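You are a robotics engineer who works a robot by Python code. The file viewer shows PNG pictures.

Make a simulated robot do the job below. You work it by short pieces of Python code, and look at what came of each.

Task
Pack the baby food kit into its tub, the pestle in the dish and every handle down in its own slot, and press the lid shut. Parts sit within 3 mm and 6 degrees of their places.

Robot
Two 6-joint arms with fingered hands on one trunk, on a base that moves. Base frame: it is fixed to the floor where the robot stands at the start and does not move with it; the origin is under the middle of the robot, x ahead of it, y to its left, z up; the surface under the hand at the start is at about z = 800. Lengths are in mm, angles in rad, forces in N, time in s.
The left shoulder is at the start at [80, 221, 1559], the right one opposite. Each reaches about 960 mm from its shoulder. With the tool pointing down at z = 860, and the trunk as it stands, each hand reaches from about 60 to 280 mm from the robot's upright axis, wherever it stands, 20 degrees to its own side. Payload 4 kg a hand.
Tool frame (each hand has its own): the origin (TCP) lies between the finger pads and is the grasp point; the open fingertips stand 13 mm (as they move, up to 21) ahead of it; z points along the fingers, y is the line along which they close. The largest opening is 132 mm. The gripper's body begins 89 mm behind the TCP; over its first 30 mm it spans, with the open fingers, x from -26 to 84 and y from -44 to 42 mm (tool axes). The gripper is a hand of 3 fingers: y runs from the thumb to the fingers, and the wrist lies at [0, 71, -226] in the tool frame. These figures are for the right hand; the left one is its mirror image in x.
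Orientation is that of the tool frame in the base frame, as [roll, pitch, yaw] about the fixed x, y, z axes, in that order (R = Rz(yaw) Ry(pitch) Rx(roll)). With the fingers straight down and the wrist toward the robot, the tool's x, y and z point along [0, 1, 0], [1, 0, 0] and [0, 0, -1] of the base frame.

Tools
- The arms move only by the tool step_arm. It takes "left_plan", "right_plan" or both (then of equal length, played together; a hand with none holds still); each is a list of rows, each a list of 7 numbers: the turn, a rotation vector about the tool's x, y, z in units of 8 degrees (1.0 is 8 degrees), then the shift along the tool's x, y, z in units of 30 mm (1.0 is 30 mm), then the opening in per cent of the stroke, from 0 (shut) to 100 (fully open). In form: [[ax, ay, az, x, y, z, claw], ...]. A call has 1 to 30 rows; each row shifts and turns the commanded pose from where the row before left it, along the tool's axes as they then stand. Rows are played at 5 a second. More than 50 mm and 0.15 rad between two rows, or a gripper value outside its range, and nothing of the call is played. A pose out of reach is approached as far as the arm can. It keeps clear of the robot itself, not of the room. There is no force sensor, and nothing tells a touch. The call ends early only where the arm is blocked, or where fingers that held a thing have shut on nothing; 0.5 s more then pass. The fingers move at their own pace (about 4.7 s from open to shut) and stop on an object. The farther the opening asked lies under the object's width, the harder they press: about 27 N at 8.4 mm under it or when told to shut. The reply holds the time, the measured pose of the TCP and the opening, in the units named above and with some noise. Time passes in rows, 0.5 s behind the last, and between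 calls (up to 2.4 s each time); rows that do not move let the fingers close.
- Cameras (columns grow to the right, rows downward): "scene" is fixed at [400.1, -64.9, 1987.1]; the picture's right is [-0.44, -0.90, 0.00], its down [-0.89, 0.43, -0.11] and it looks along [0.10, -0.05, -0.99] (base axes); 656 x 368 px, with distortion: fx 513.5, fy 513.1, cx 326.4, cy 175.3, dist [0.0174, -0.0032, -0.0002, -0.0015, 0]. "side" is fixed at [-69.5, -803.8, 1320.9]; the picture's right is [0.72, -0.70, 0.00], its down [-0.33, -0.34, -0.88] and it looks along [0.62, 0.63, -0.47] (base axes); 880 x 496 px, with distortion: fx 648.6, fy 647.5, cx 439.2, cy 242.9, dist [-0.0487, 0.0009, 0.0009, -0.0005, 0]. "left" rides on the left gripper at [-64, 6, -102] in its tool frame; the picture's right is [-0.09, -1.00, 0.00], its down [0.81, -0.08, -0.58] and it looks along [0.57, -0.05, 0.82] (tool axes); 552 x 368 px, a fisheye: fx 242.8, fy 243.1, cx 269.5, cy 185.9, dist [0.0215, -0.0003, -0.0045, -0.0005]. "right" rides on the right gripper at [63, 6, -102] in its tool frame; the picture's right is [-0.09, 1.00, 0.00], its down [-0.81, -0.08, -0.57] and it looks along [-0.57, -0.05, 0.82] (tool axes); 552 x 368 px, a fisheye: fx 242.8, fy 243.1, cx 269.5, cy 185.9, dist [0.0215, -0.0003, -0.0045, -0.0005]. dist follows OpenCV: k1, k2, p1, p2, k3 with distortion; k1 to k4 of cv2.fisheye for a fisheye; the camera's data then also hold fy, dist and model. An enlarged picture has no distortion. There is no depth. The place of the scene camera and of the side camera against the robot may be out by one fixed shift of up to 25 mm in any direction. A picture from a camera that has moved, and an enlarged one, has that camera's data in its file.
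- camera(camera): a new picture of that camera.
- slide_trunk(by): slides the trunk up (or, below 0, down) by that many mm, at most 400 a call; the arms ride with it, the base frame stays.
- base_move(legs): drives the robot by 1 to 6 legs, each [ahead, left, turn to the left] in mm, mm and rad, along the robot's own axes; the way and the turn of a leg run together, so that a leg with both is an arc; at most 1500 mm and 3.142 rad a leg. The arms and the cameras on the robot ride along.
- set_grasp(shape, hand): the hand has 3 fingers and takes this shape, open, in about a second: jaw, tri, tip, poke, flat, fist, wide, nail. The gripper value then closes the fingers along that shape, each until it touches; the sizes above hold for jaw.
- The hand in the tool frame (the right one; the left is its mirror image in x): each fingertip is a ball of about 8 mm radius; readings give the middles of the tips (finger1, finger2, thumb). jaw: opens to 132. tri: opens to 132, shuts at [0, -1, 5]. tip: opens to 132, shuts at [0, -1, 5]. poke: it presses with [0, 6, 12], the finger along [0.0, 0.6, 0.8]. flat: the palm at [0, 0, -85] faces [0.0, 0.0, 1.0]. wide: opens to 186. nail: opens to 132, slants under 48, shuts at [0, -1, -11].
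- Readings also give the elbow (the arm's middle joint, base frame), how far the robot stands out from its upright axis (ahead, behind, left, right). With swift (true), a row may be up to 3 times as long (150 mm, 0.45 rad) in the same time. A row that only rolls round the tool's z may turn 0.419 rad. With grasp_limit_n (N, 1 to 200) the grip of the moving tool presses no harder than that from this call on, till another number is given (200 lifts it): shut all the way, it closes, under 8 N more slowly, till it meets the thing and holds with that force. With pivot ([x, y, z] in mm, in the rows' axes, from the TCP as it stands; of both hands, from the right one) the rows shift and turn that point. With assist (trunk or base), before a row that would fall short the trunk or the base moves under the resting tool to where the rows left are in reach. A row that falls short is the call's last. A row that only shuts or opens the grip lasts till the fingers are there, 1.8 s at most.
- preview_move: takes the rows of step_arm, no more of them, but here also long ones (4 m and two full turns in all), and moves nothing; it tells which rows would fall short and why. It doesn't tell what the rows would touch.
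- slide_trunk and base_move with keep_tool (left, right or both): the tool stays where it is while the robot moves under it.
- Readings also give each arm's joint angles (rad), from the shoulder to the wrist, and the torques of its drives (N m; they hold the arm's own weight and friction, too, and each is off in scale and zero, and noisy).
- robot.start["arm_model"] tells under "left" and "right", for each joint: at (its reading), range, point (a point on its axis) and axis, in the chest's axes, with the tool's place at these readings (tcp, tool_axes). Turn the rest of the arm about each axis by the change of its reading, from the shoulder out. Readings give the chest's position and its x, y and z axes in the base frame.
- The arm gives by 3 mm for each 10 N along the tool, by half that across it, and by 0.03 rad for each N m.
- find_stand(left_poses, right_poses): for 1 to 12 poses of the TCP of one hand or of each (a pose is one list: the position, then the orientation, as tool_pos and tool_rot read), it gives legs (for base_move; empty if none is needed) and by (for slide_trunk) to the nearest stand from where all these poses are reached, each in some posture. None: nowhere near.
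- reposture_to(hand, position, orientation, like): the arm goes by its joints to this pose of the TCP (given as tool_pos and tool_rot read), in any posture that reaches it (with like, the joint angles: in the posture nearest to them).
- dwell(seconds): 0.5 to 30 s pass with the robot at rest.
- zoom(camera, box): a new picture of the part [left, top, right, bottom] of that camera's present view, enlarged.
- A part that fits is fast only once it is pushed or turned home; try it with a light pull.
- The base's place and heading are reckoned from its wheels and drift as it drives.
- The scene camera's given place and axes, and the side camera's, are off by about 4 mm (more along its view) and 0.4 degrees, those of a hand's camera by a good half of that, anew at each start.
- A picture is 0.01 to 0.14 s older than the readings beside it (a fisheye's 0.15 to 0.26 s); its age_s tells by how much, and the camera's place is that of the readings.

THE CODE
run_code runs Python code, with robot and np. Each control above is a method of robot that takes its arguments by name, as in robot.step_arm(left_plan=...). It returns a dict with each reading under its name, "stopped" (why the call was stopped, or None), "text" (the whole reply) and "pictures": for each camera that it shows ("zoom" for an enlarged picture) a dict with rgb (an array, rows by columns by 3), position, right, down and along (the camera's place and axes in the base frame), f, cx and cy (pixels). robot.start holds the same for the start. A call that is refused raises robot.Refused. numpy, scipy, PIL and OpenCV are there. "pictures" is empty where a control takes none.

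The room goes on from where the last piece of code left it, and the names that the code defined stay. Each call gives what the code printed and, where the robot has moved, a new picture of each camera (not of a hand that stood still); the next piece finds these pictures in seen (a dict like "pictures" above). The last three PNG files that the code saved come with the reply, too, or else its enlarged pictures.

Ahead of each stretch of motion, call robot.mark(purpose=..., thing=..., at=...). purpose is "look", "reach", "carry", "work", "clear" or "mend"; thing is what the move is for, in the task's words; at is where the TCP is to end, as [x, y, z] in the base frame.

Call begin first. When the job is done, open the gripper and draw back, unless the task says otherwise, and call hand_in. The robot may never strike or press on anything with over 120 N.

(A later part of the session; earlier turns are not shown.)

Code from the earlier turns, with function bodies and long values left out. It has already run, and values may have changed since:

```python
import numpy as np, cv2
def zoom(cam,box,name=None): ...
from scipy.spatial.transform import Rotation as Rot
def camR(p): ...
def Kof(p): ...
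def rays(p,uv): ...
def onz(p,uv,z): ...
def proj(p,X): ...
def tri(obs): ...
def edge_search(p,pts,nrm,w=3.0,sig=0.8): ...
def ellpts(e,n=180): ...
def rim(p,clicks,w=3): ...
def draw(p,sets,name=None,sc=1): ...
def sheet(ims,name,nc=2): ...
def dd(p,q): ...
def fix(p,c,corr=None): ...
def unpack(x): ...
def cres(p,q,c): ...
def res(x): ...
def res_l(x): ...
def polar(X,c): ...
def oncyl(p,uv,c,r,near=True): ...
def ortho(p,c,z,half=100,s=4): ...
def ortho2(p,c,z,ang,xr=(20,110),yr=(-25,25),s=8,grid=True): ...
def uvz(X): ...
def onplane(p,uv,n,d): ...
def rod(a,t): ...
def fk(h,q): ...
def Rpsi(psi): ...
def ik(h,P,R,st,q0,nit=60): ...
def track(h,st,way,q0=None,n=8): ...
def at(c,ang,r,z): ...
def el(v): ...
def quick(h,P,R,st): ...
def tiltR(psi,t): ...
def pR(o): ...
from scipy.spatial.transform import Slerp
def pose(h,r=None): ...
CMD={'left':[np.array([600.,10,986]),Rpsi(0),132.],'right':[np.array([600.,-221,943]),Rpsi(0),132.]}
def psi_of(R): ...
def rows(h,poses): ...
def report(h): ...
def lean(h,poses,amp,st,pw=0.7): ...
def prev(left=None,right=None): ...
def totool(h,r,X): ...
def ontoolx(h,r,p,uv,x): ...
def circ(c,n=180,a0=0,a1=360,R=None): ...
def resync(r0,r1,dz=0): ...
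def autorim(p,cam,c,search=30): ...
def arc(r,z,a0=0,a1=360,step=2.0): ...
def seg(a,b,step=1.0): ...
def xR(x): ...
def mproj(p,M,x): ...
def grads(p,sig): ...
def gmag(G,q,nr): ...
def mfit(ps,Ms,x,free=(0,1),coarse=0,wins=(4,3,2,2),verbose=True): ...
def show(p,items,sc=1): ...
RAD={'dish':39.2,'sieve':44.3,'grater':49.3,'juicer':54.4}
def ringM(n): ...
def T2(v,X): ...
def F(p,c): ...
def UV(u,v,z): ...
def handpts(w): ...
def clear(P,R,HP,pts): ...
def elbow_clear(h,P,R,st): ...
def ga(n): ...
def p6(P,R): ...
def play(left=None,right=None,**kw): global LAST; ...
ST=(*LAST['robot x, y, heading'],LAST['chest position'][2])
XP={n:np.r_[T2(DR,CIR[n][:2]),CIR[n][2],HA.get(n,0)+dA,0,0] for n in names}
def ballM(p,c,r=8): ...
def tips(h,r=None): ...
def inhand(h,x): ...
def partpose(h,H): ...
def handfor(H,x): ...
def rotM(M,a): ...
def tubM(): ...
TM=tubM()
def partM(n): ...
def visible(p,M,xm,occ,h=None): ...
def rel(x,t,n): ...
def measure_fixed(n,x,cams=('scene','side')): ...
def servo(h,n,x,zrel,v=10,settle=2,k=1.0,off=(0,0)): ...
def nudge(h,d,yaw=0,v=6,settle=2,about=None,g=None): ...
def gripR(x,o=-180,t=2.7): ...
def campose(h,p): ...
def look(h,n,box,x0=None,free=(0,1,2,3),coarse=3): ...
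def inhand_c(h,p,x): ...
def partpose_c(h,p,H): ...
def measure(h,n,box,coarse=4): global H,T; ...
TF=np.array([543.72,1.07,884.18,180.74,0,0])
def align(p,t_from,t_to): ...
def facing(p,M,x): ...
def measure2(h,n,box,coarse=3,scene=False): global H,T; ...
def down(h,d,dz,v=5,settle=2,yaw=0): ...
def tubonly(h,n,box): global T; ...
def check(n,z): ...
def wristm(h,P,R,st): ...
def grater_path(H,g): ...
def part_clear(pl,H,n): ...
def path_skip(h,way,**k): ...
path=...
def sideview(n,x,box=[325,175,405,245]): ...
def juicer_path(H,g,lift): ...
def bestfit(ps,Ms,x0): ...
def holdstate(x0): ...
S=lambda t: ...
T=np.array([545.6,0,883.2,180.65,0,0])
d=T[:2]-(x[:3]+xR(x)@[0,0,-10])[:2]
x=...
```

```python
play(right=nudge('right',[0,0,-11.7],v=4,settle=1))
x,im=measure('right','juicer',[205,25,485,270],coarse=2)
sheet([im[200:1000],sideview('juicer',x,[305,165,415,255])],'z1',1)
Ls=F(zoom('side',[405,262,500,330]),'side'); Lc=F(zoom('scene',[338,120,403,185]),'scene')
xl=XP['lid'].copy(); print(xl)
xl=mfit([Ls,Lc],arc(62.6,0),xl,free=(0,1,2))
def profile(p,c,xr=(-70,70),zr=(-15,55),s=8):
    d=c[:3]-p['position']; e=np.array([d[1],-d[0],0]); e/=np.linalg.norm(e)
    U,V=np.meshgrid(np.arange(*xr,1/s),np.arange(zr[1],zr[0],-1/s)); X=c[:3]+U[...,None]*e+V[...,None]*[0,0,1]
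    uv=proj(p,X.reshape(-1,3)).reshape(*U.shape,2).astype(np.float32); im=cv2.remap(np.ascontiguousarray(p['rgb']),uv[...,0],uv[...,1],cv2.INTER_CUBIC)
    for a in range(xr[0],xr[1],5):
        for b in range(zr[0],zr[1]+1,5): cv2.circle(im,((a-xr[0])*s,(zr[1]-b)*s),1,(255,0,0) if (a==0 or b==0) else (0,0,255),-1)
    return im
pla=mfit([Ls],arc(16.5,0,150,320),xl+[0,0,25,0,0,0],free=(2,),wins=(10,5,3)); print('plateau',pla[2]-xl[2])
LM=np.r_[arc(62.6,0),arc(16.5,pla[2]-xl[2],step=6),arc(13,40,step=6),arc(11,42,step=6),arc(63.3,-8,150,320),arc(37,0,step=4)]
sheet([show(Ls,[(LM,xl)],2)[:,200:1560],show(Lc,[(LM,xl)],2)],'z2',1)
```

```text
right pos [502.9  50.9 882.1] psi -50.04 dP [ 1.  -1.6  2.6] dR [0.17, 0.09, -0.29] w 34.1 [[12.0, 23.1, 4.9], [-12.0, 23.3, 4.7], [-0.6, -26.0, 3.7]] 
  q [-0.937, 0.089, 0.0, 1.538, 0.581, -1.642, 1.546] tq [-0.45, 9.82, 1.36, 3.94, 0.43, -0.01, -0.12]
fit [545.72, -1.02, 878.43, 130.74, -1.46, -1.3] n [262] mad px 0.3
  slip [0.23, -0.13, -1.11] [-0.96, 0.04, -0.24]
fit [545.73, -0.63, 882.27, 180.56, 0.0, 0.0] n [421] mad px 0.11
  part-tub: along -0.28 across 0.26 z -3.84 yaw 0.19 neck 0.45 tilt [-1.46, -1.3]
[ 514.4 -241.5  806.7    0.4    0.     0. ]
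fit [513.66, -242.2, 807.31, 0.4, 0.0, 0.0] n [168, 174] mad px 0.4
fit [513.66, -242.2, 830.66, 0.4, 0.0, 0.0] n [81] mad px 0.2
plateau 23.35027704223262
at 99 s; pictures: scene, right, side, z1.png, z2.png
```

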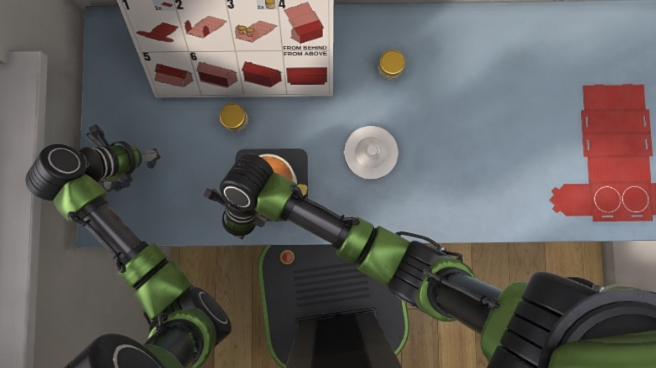

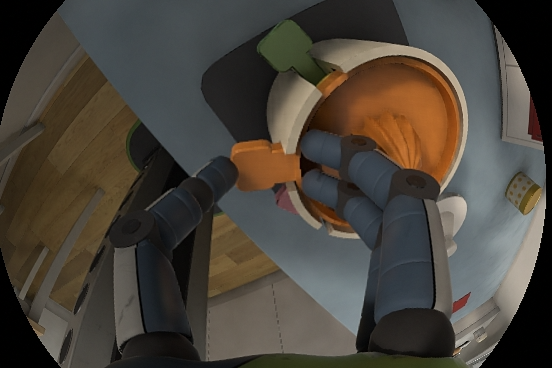

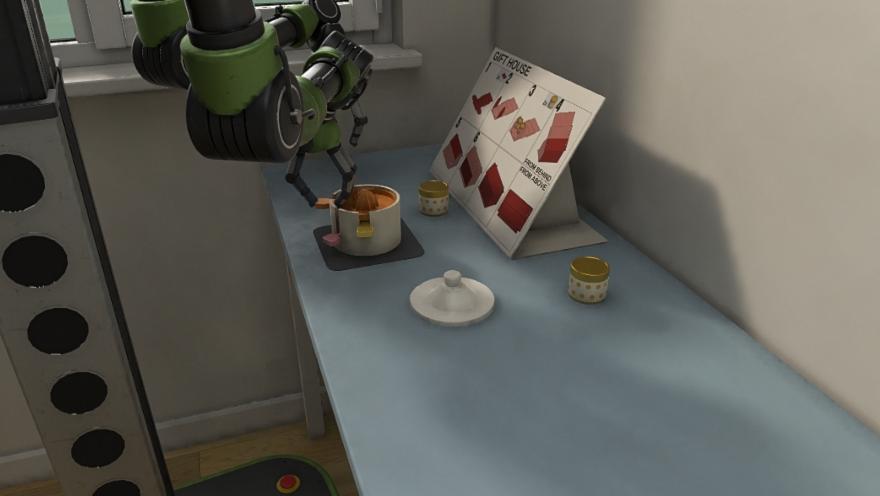

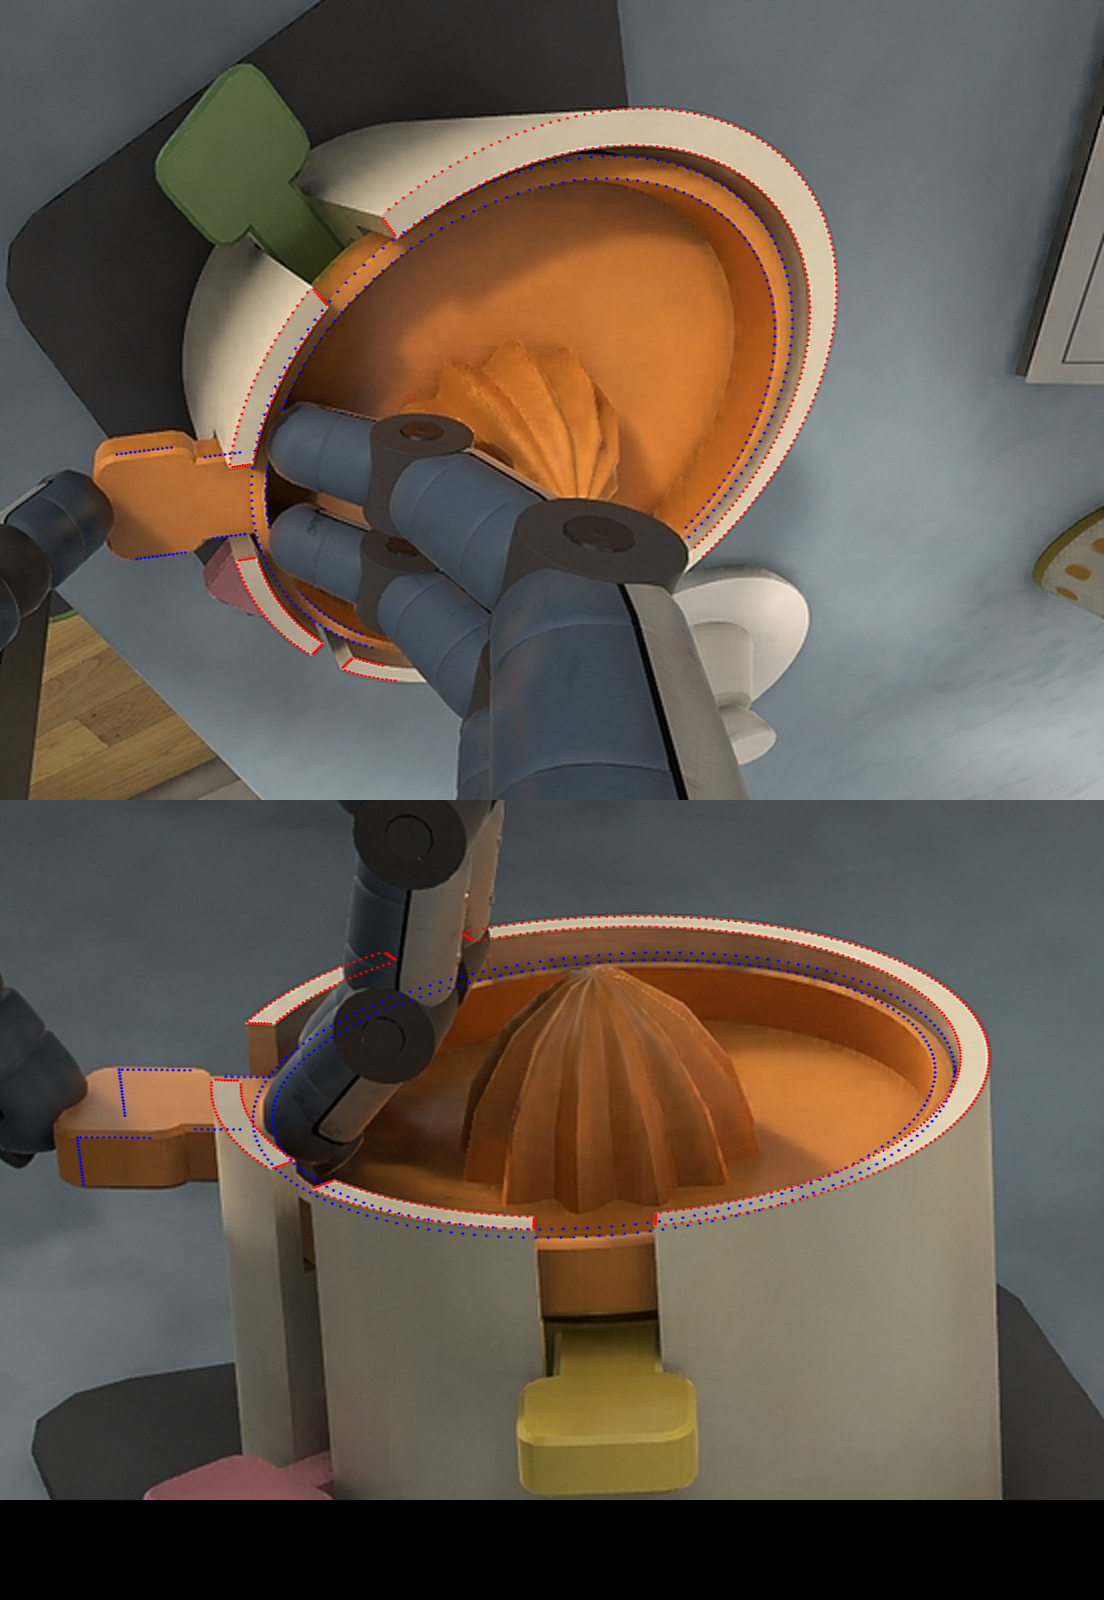

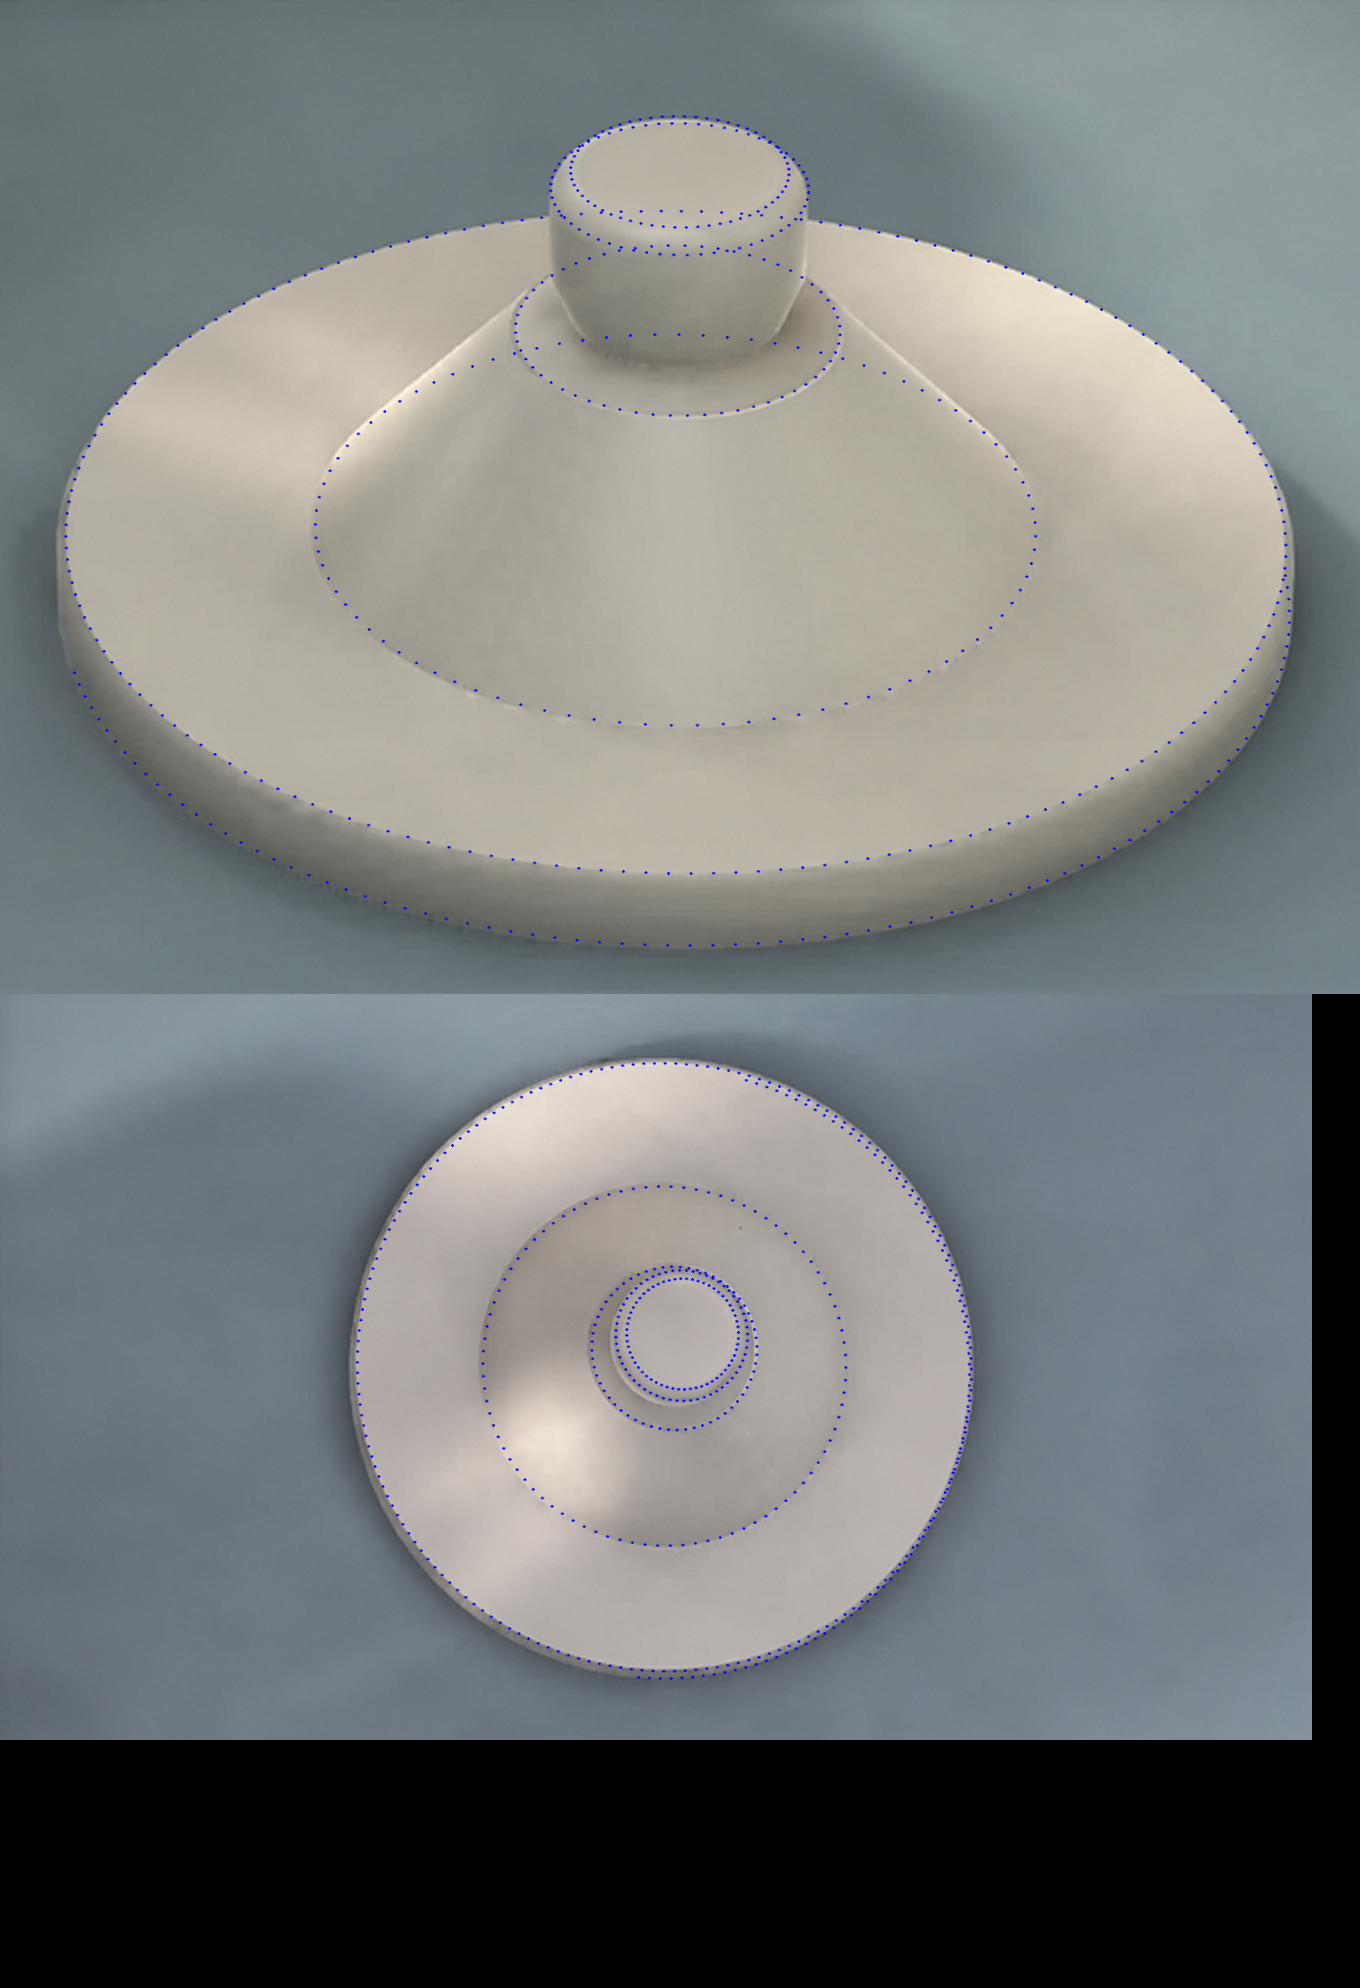

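```python
Pc,Rc,g=CMD['right']
robot.mark(purpose='clear',thing='juicer',at=(Pc+[0,0,55]).tolist())
play(right=[(Pc+[0,0,-.5],Rc,41),(Pc+[0,0,-.5],Rc,41)])
Rl=Rpsi(-72); Pl=xl[:3]+[1.3,-.5,37]-Rl@[0,2,0]
sl=Slerp([0,1],Rot.from_matrix([Rc,Rl]))
pl=path('right',[(Pc+[0,0,58],Rc,41),(np.array([512,-170,915.]),sl(.8).as_matrix(),41),(Pl+[0,0,30],Rl,41)],v=28,blend=22)
print([round(float(wristm('right',P,R,ST)[0]),2) for P,R,g in pl],[ (p[0].round(0).tolist()) for p in pl])
robot.mark(purpose='reach',thing='lid',at=Pl.tolist())
play(right=pl+[pl[-1]]*2)
check('juicer',-7)
```

```text
right pos [502.9  52.1 880.4] psi -50.05 dP [ 1.  -0.4  1.4] dR [0.25, 0.08, -0.29] w 41.1 [[12.4, 27.4, 4.8], [-12.1, 26.6, 5.1], [-0.2, -29.7, 4.0]] 
  q [-0.937, 0.089, 0.0, 1.532, 0.579, -1.637, 1.545] tq [-0.79, 9.87, 1.95, 4.91, 0.54, -0.06, 0.06]
[0.34, 0.3, 0.24, 0.21, 0.2, 0.19, 0.17, 0.16, 0.14, 0.11, 0.09, 0.07, 0.07, 0.07, 0.07, 0.07] [[502.0, 53.0, 888.0], [502.0, 53.0, 905.0], [502.0, 50.0, 928.0], [503.0, 33.0, 935.0], [504.0, 7.0, 933.0], [505.0, -19.0, 930.0], [506.0, -44.0, 928.0], [507.0, -70.0, 925.0], [509.0, -96.0, 922.0], [510.0, -122.0, 920.0], [511.0, -148.0, 917.0], [512.0, -173.0, 912.0], [513.0, -196.0, 900.0], [514.0, -218.0, 887.0], [514.0, -233.0, 879.0], [514.0, -241.0, 874.0]]
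right pos [ 513.9 -244.1  875.9] psi -72.18 dP [-0.4 -3.3  1.6] dR [-0.12, -0.1, -0.18] w 41.9 [[12.4, 27.4, 4.8], [-11.1, 27.6, 4.4], [-0.2, -29.7, 4.0]] 
  q [-0.068, -0.089, 0.0, 1.7, 0.63, -1.937, 1.162] tq [0.11, 5.43, 1.47, 5.72, 0.66, -0.34, -0.06]
fit [543.74, 1.08, 884.13, 180.76, 0.0, 0.0] n [547, 550] mad px 0.2
fit [543.32, 0.63, 877.18, 130.12, 0.0, 0.0] n [350] mad px 0.39
  part-tub: along -0.07 across 0.61 z -6.95 yaw -0.64 neck -0.04 tilt [0.0, 0.0]
at 104 s; pictures: scene, right, side, z1.png
```

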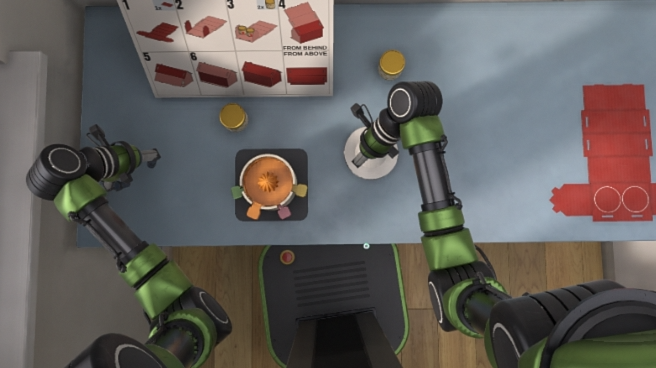

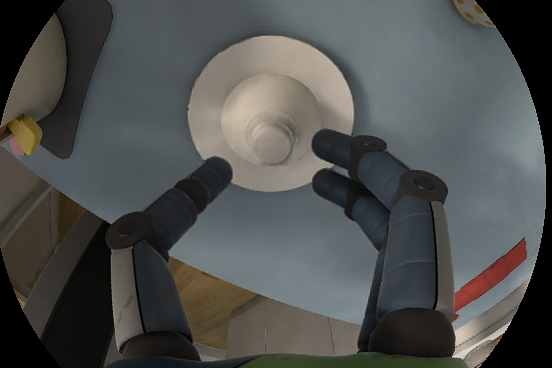

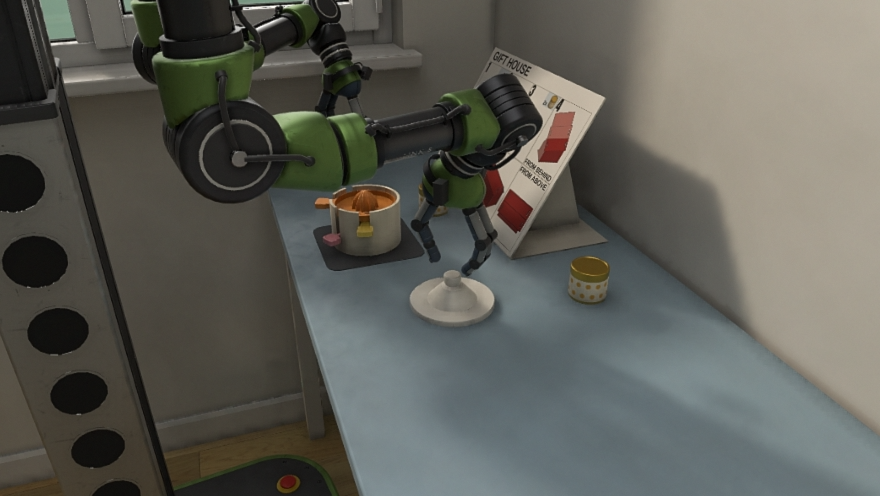

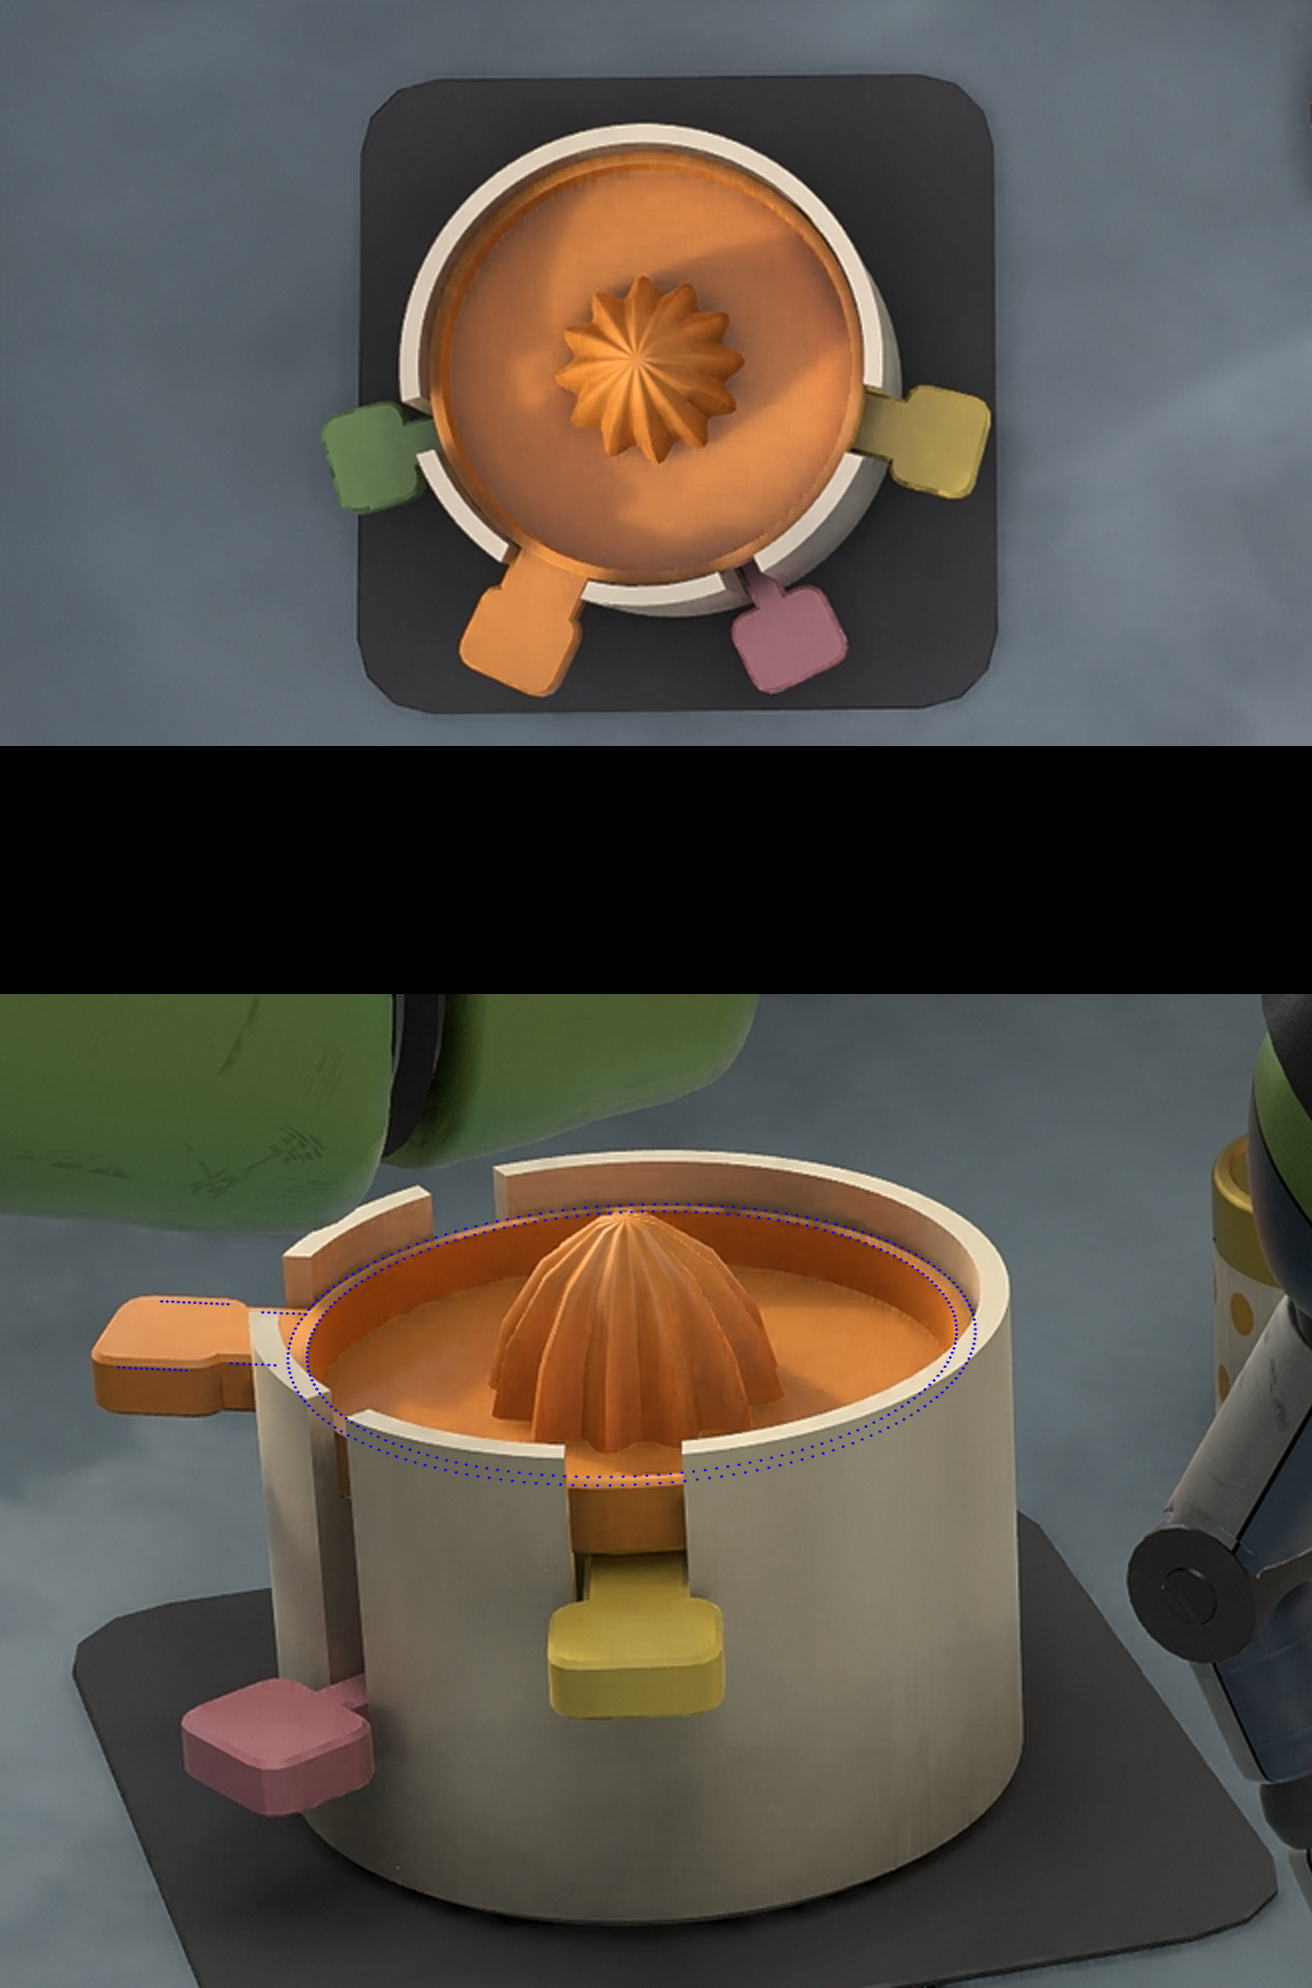

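```python
RAD['lid']=63.5
LMF=np.r_[arc(62.6,0),arc(16.6,23.3,step=5),arc(37.1,0,step=3)]
def lidvis(p,x,h='right'):
    M=visible(p,LMF,x,None,h); o=(p['position']-x[:3])@xR(x); ok=np.ones(len(M),bool)
    for z,r in [(z,37.1-(37.1-16.6)*z/23.3-.3) for z in (2,6,12,18,23.2)]+[(25,10.5),(30,13.3),(35,13.3),(40,13.3)]:
        t=(z-o[2])/(M[:,2]-o[2]); Y=o+(M[:,:3]-o)*t[:,None]; ok&=~((np.hypot(Y[:,0],Y[:,1])<r)&(t<1))
    return M[ok]
def lidlook(x0,box,free=(0,1,2),coarse=4):
    p=F(zoom('right',box),'right'); M=lidvis(p,x0); x=mfit([p],M,x0,free=free,coarse=coarse); P,R=campose('right',p)
    print('  lid in tool',(R.T@(x[:3]-P)).round(2).tolist(),'err',P-CMD['right'][0]); sheet([show(p,[(M,x)],2)],'z1',1); return x,p
x,p=lidlook(xl,[180,25,365,210])
err=campose('right',p)[0]-CMD['right'][0]
Rl=Rpsi(-86); Pl=x[:3]+[0,0,37.3]-Rl@[0,2,0]
robot.mark(purpose='reach',thing='lid',at=Pl.tolist())
pl=path('right',[(Pl-err,Rl,36)],v=9,acc=2)
play(right=pl+[pl[-1],(Pl-err,Rl,0),(Pl-err,Rl,0)],grasp_limit_n=25)
x,p=lidlook(x,[165,25,380,240],free=(0,1,2,4,5)); Qs=zoom('side',[395,215,515,335],'z2')
```

```text
fit [516.51, -243.08, 808.4, 0.4, 0.0, 0.0] n [269] mad px 0.36
  lid in tool [1.27, 0.03, 68.53] err [ 0.8 -2.5  2.6]
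right pos [ 515.7 -241.2  847.1] psi -85.99 dP [ 0.1 -2.6  4. ] dR [-0.26, -0.02, 0.01] w 16.4 [[11.9, 13.2, 4.0], [-11.3, 12.7, 5.1], [-0.3, -17.5, 3.6]] 
  q [-0.058, -0.119, 0.0, 1.642, 0.665, -1.73, 1.299] tq [-0.44, 4.07, 1.73, 3.49, 0.59, -0.24, 0.05]
fit [516.16, -239.63, 807.57, 0.4, 0.1, -0.15] n [208] mad px 0.22
  lid in tool [1.33, -0.53, 38.49] err [-0.7 -1.5  3. ]
at 108 s; pictures: scene, right, side, z1.png, z2.png
```

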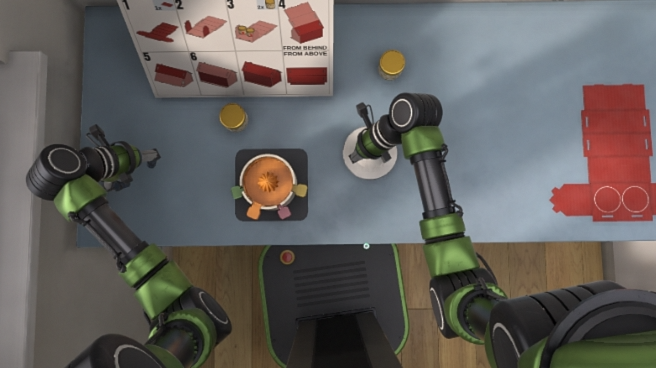

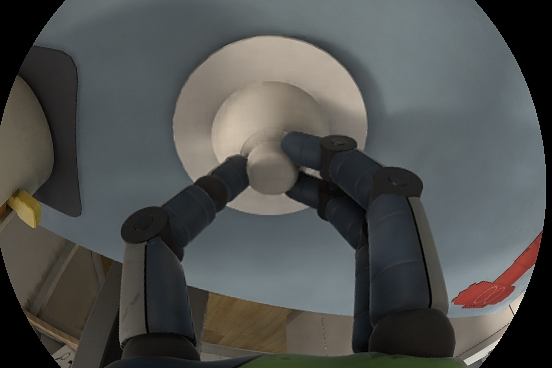

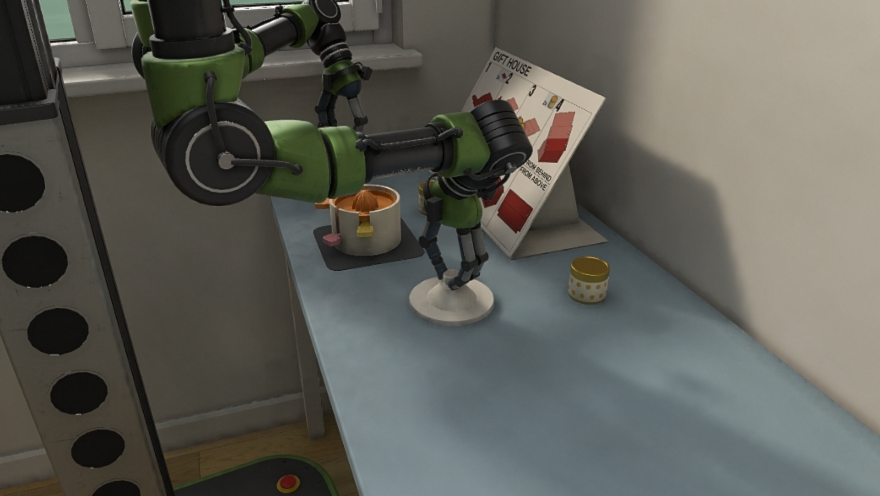

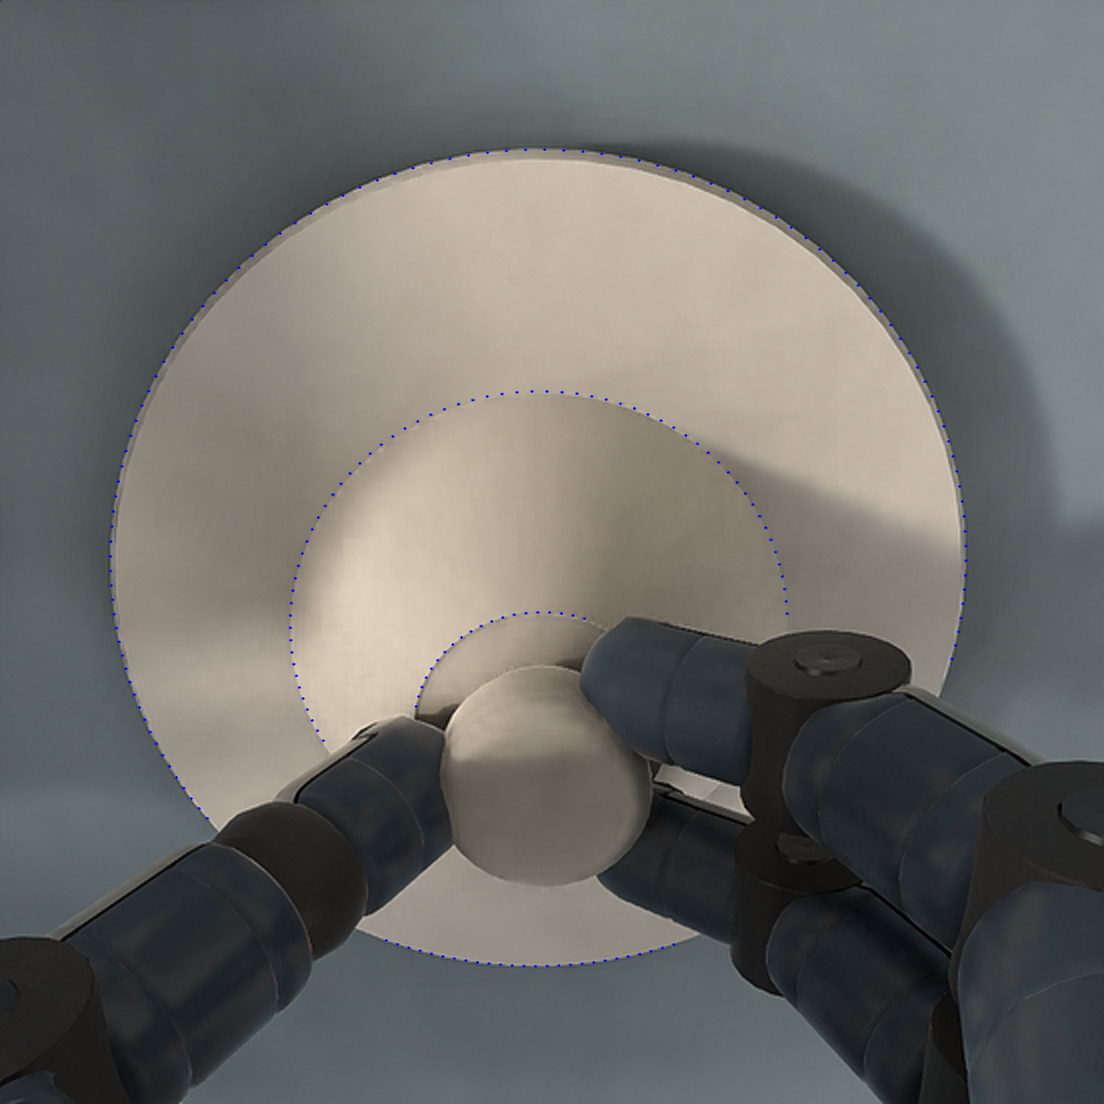

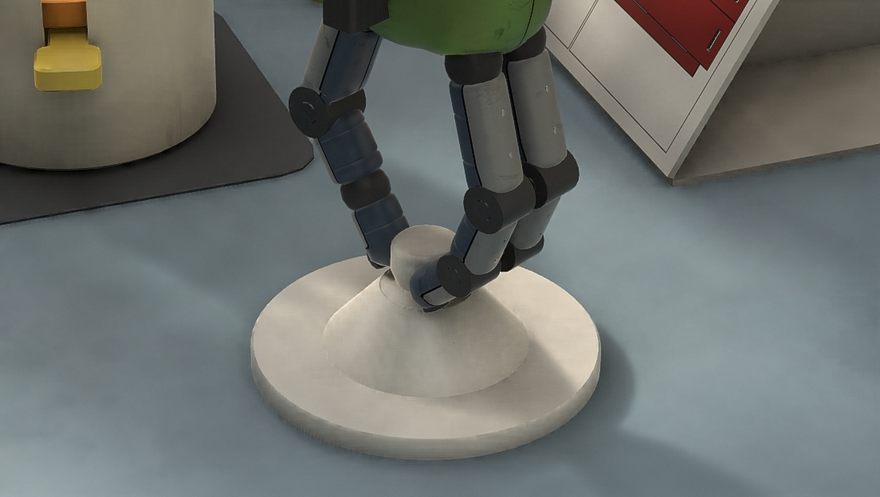

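```python
H=inhand_c('right',p,x)
P1,R1_=handfor(H,np.r_[546.0,0,883.2+22,x[3],0,0]); Pc,Rc,g=CMD['right']; R1_=Rc
P1=np.r_[546.0,0,883.2+22]-Rc@H[0]-[.7,-1,2]
pl=path('right',[(Pc+[0,0,35],Rc,g),(np.array([528,-135,958.]),Rc,g),(P1+[0,0,18],Rc,g),(P1,Rc,g)],v=26,blend=30,acc=3)
print([round(float(wristm('right',P,R,ST)[0]),2) for P,R,g in pl],[ ((p_[0]+Rc@H[0]).round(0).tolist()) for p_ in pl])
robot.mark(purpose='carry',thing='lid',at=(P1-[0,0,18]).tolist())
play(right=pl+[pl[-1]]*2)
def lidviews():
    return F(zoom('right',[150,25,400,265]),'right'),F(zoom('side',[310,150,420,250]),'side'),F(zoom('scene',[222,140,316,225]),'scene'),F(zoom('left',[425,225,505,315]),'left')
V=lidviews(); sheet([v['rgb'] for v in V],'z1')
```

```text
[0.26, 0.23, 0.21, 0.21, 0.21, 0.22, 0.22, 0.24, 0.28, 0.32, 0.36, 0.39, 0.44, 0.46, 0.48] [[517.0, -238.0, 813.0], [517.0, -237.0, 827.0], [518.0, -227.0, 846.0], [521.0, -207.0, 863.0], [523.0, -188.0, 878.0], [525.0, -168.0, 893.0], [528.0, -149.0, 908.0], [530.0, -127.0, 917.0], [533.0, -104.0, 920.0], [536.0, -79.0, 920.0], [539.0, -55.0, 921.0], [542.0, -30.0, 921.0], [545.0, -4.0, 918.0], [545.0, 1.0, 911.0], [545.0, 1.0, 903.0]]
right pos [545.5  -0.1 943.3] psi -86.05 dP [ 1.5 -0.5  1.6] dR [0.15, 0.01, -0.05] w 15.3 [[11.9, 13.6, 4.8], [-11.3, 12.7, 5.1], [-0.1, -16.9, 3.0]] 
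  q [-0.719, 0.021, 0.0, 1.775, 0.649, -1.524, 1.983] tq [0.82, 9.01, 1.48, 5.03, 0.58, 0.25, -0.06]
at 112 s; pictures: scene, right, side, z1.png
```

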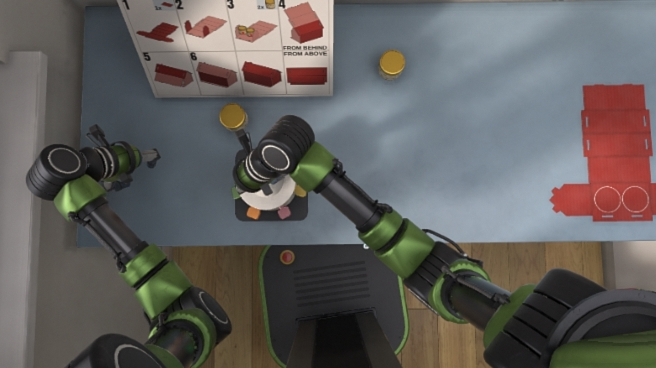

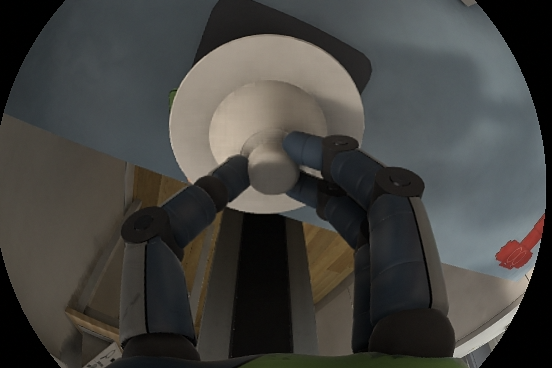

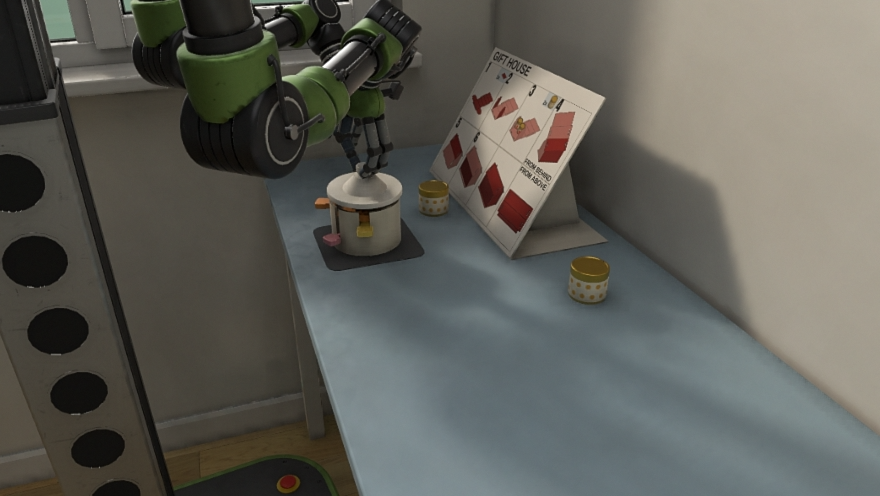

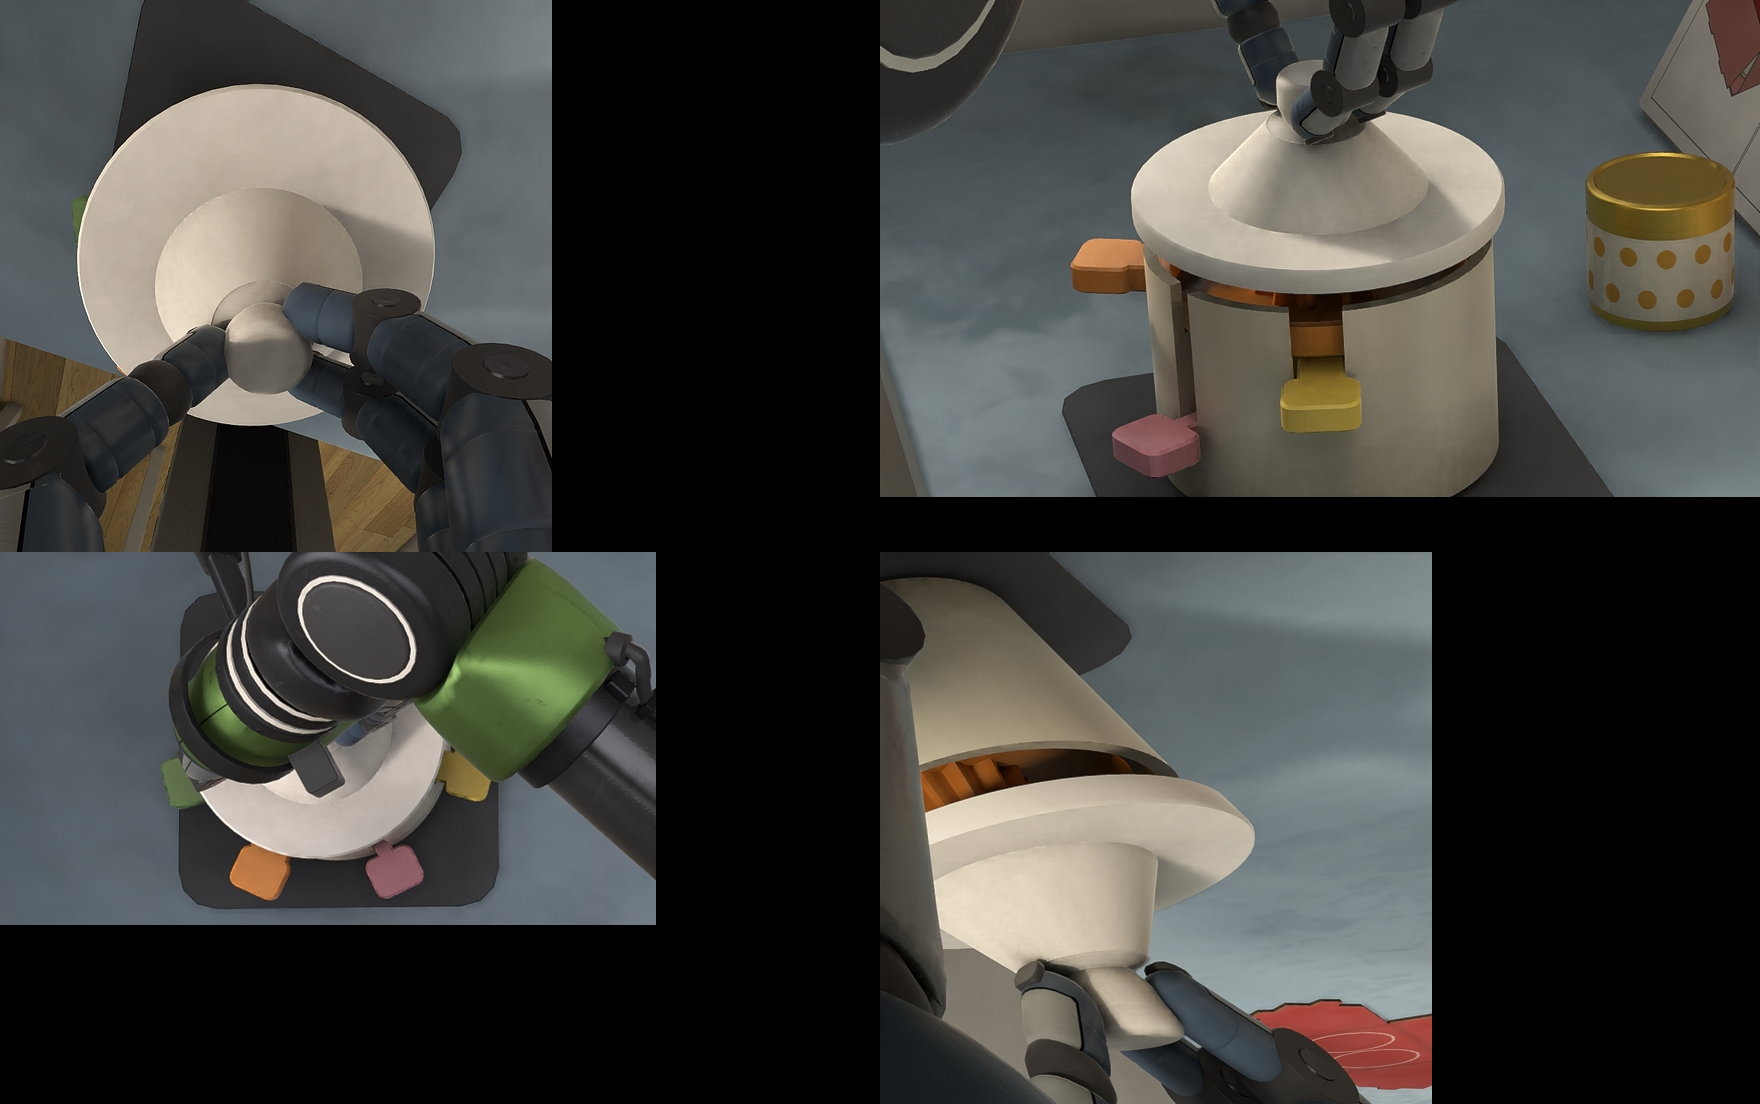

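```python
def radial_scan(p,x,z,rs,a0=0,a1=360):
    G=grads(p,.8); s=np.array([np.median(gmag(G,*mproj(p,arc(r,z,a0,a1),x))) for r in rs])
    return [(round(float(rs[i]),2),round(float(s[i]),1)) for i in range(1,len(rs)-1) if s[i]>s[i-1] and s[i]>=s[i+1] and s[i]>1.5]
rs=np.arange(60,66,.05)
print('scene',radial_scan(Lc,xl,0,rs),radial_scan(Lc,xl,-3,rs),'side near top',radial_scan(Ls,xl,0,rs,150,300),'side far',radial_scan(Ls,xl,0,rs,-30,20))
def lidM(p,x,kind):
    if kind=='scene': return arc(63.6,-3,105,230)
    M=np.r_[lidvis(p,x),facing(p,arc(63.5,-8),x)]
    return M
def tubside(p,t): return np.r_[facing(p,TM,t),facing(p,arc(60.1,-79.5),t)]
def lidfit(V,x0,coarse=2):
    pr,ps,pc,pl_=V
    Mt=visible(pl_,tubside(pl_,TF),TF,('lid',x0),'left'); tl=mfit([pl_],Mt,TL,free=(0,1,2),coarse=0,wins=(5,3,2,2)); pl2=align(pl_,tl,TF)
    Ms_=visible(ps,tubside(ps,TF),TF,('lid',x0)); ts=mfit([ps],Ms_,TF,free=(0,1),wins=(2,2)); print('  tub in side',(ts-TF)[:2].round(2).tolist())
    P=[ps,pc,pl2]; Ms=[lidM(ps,x0,'side'),lidM(pc,x0,'scene'),visible(pl2,lidM(pl2,x0,'left'),x0,None,'left')]
    x=mfit(P,Ms,x0,free=(0,1,2,4,5),coarse=coarse,wins=(5,4,3,2,2)); print('  lid-tub',(x-TF)[[0,1,2,4,5]].round(2).tolist())
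    sheet([show(ps,[(Ms[0],x),(Ms_,ts)],2)[100:900,350:1454],show(pl2,[(Ms[2],x),(Mt,TF)],2)[:950],show(pc,[(Ms[1],x)],2)[250:,100:1204]],'z1',1)
    return x
xr=partpose_c('right',V[0],H); xr=mfit([V[0]],lidvis(V[0],xr),xr,free=(0,1,2,4,5),coarse=3)
TL=mfit([V[3]],visible(V[3],tubside(V[3],TF),TF,('lid',xr),'left'),TF+[1,-2,-.5,0,0,0],free=(0,1,2),coarse=5)
x=lidfit(V,xr-[2.3,-1.1,-1,0,0,0])
```

```text
scene [(62.6, 33.4), (63.0, 40.3), (63.9, 11.7), (64.0, 12.1), (64.1, 12.4), (64.95, 3.6), (65.65, 3.5), (65.8, 3.6)] [(62.45, 20.4), (63.25, 32.6), (63.35, 32.9), (64.1, 26.1), (65.45, 3.8), (65.7, 3.7)] side near top [(62.6, 12.9), (62.75, 13.2), (63.45, 6.4), (63.65, 6.2), (63.9, 6.0), (64.05, 6.1), (64.2, 6.0), (64.35, 5.9), (64.95, 4.7), (65.7, 2.6), (65.9, 2.5)] side far [(62.65, 59.5), (63.4, 3.4)]
fit [547.43, -0.0, 904.13, 0.39, 3.46, -1.23] n [213] mad px 0.21
fit [545.43, -0.49, 884.85, 180.74, 0.0, 0.0] n [147] mad px 0.2
fit [545.43, -0.51, 884.85, 180.74, 0.0, 0.0] n [147] mad px 0.2
fit [543.74, 1.18, 884.18, 180.74, 0.0, 0.0] n [243] mad px 0.2
  tub in side [0.02, 0.11]
fit [544.74, 0.63, 904.31, 0.39, 3.65, -1.3] n [326, 49, 204] mad px 0.4
  lid-tub [1.02, -0.44, 20.13, 3.65, -1.3]
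at 112 s; pictures: none, as the robot has not moved
```

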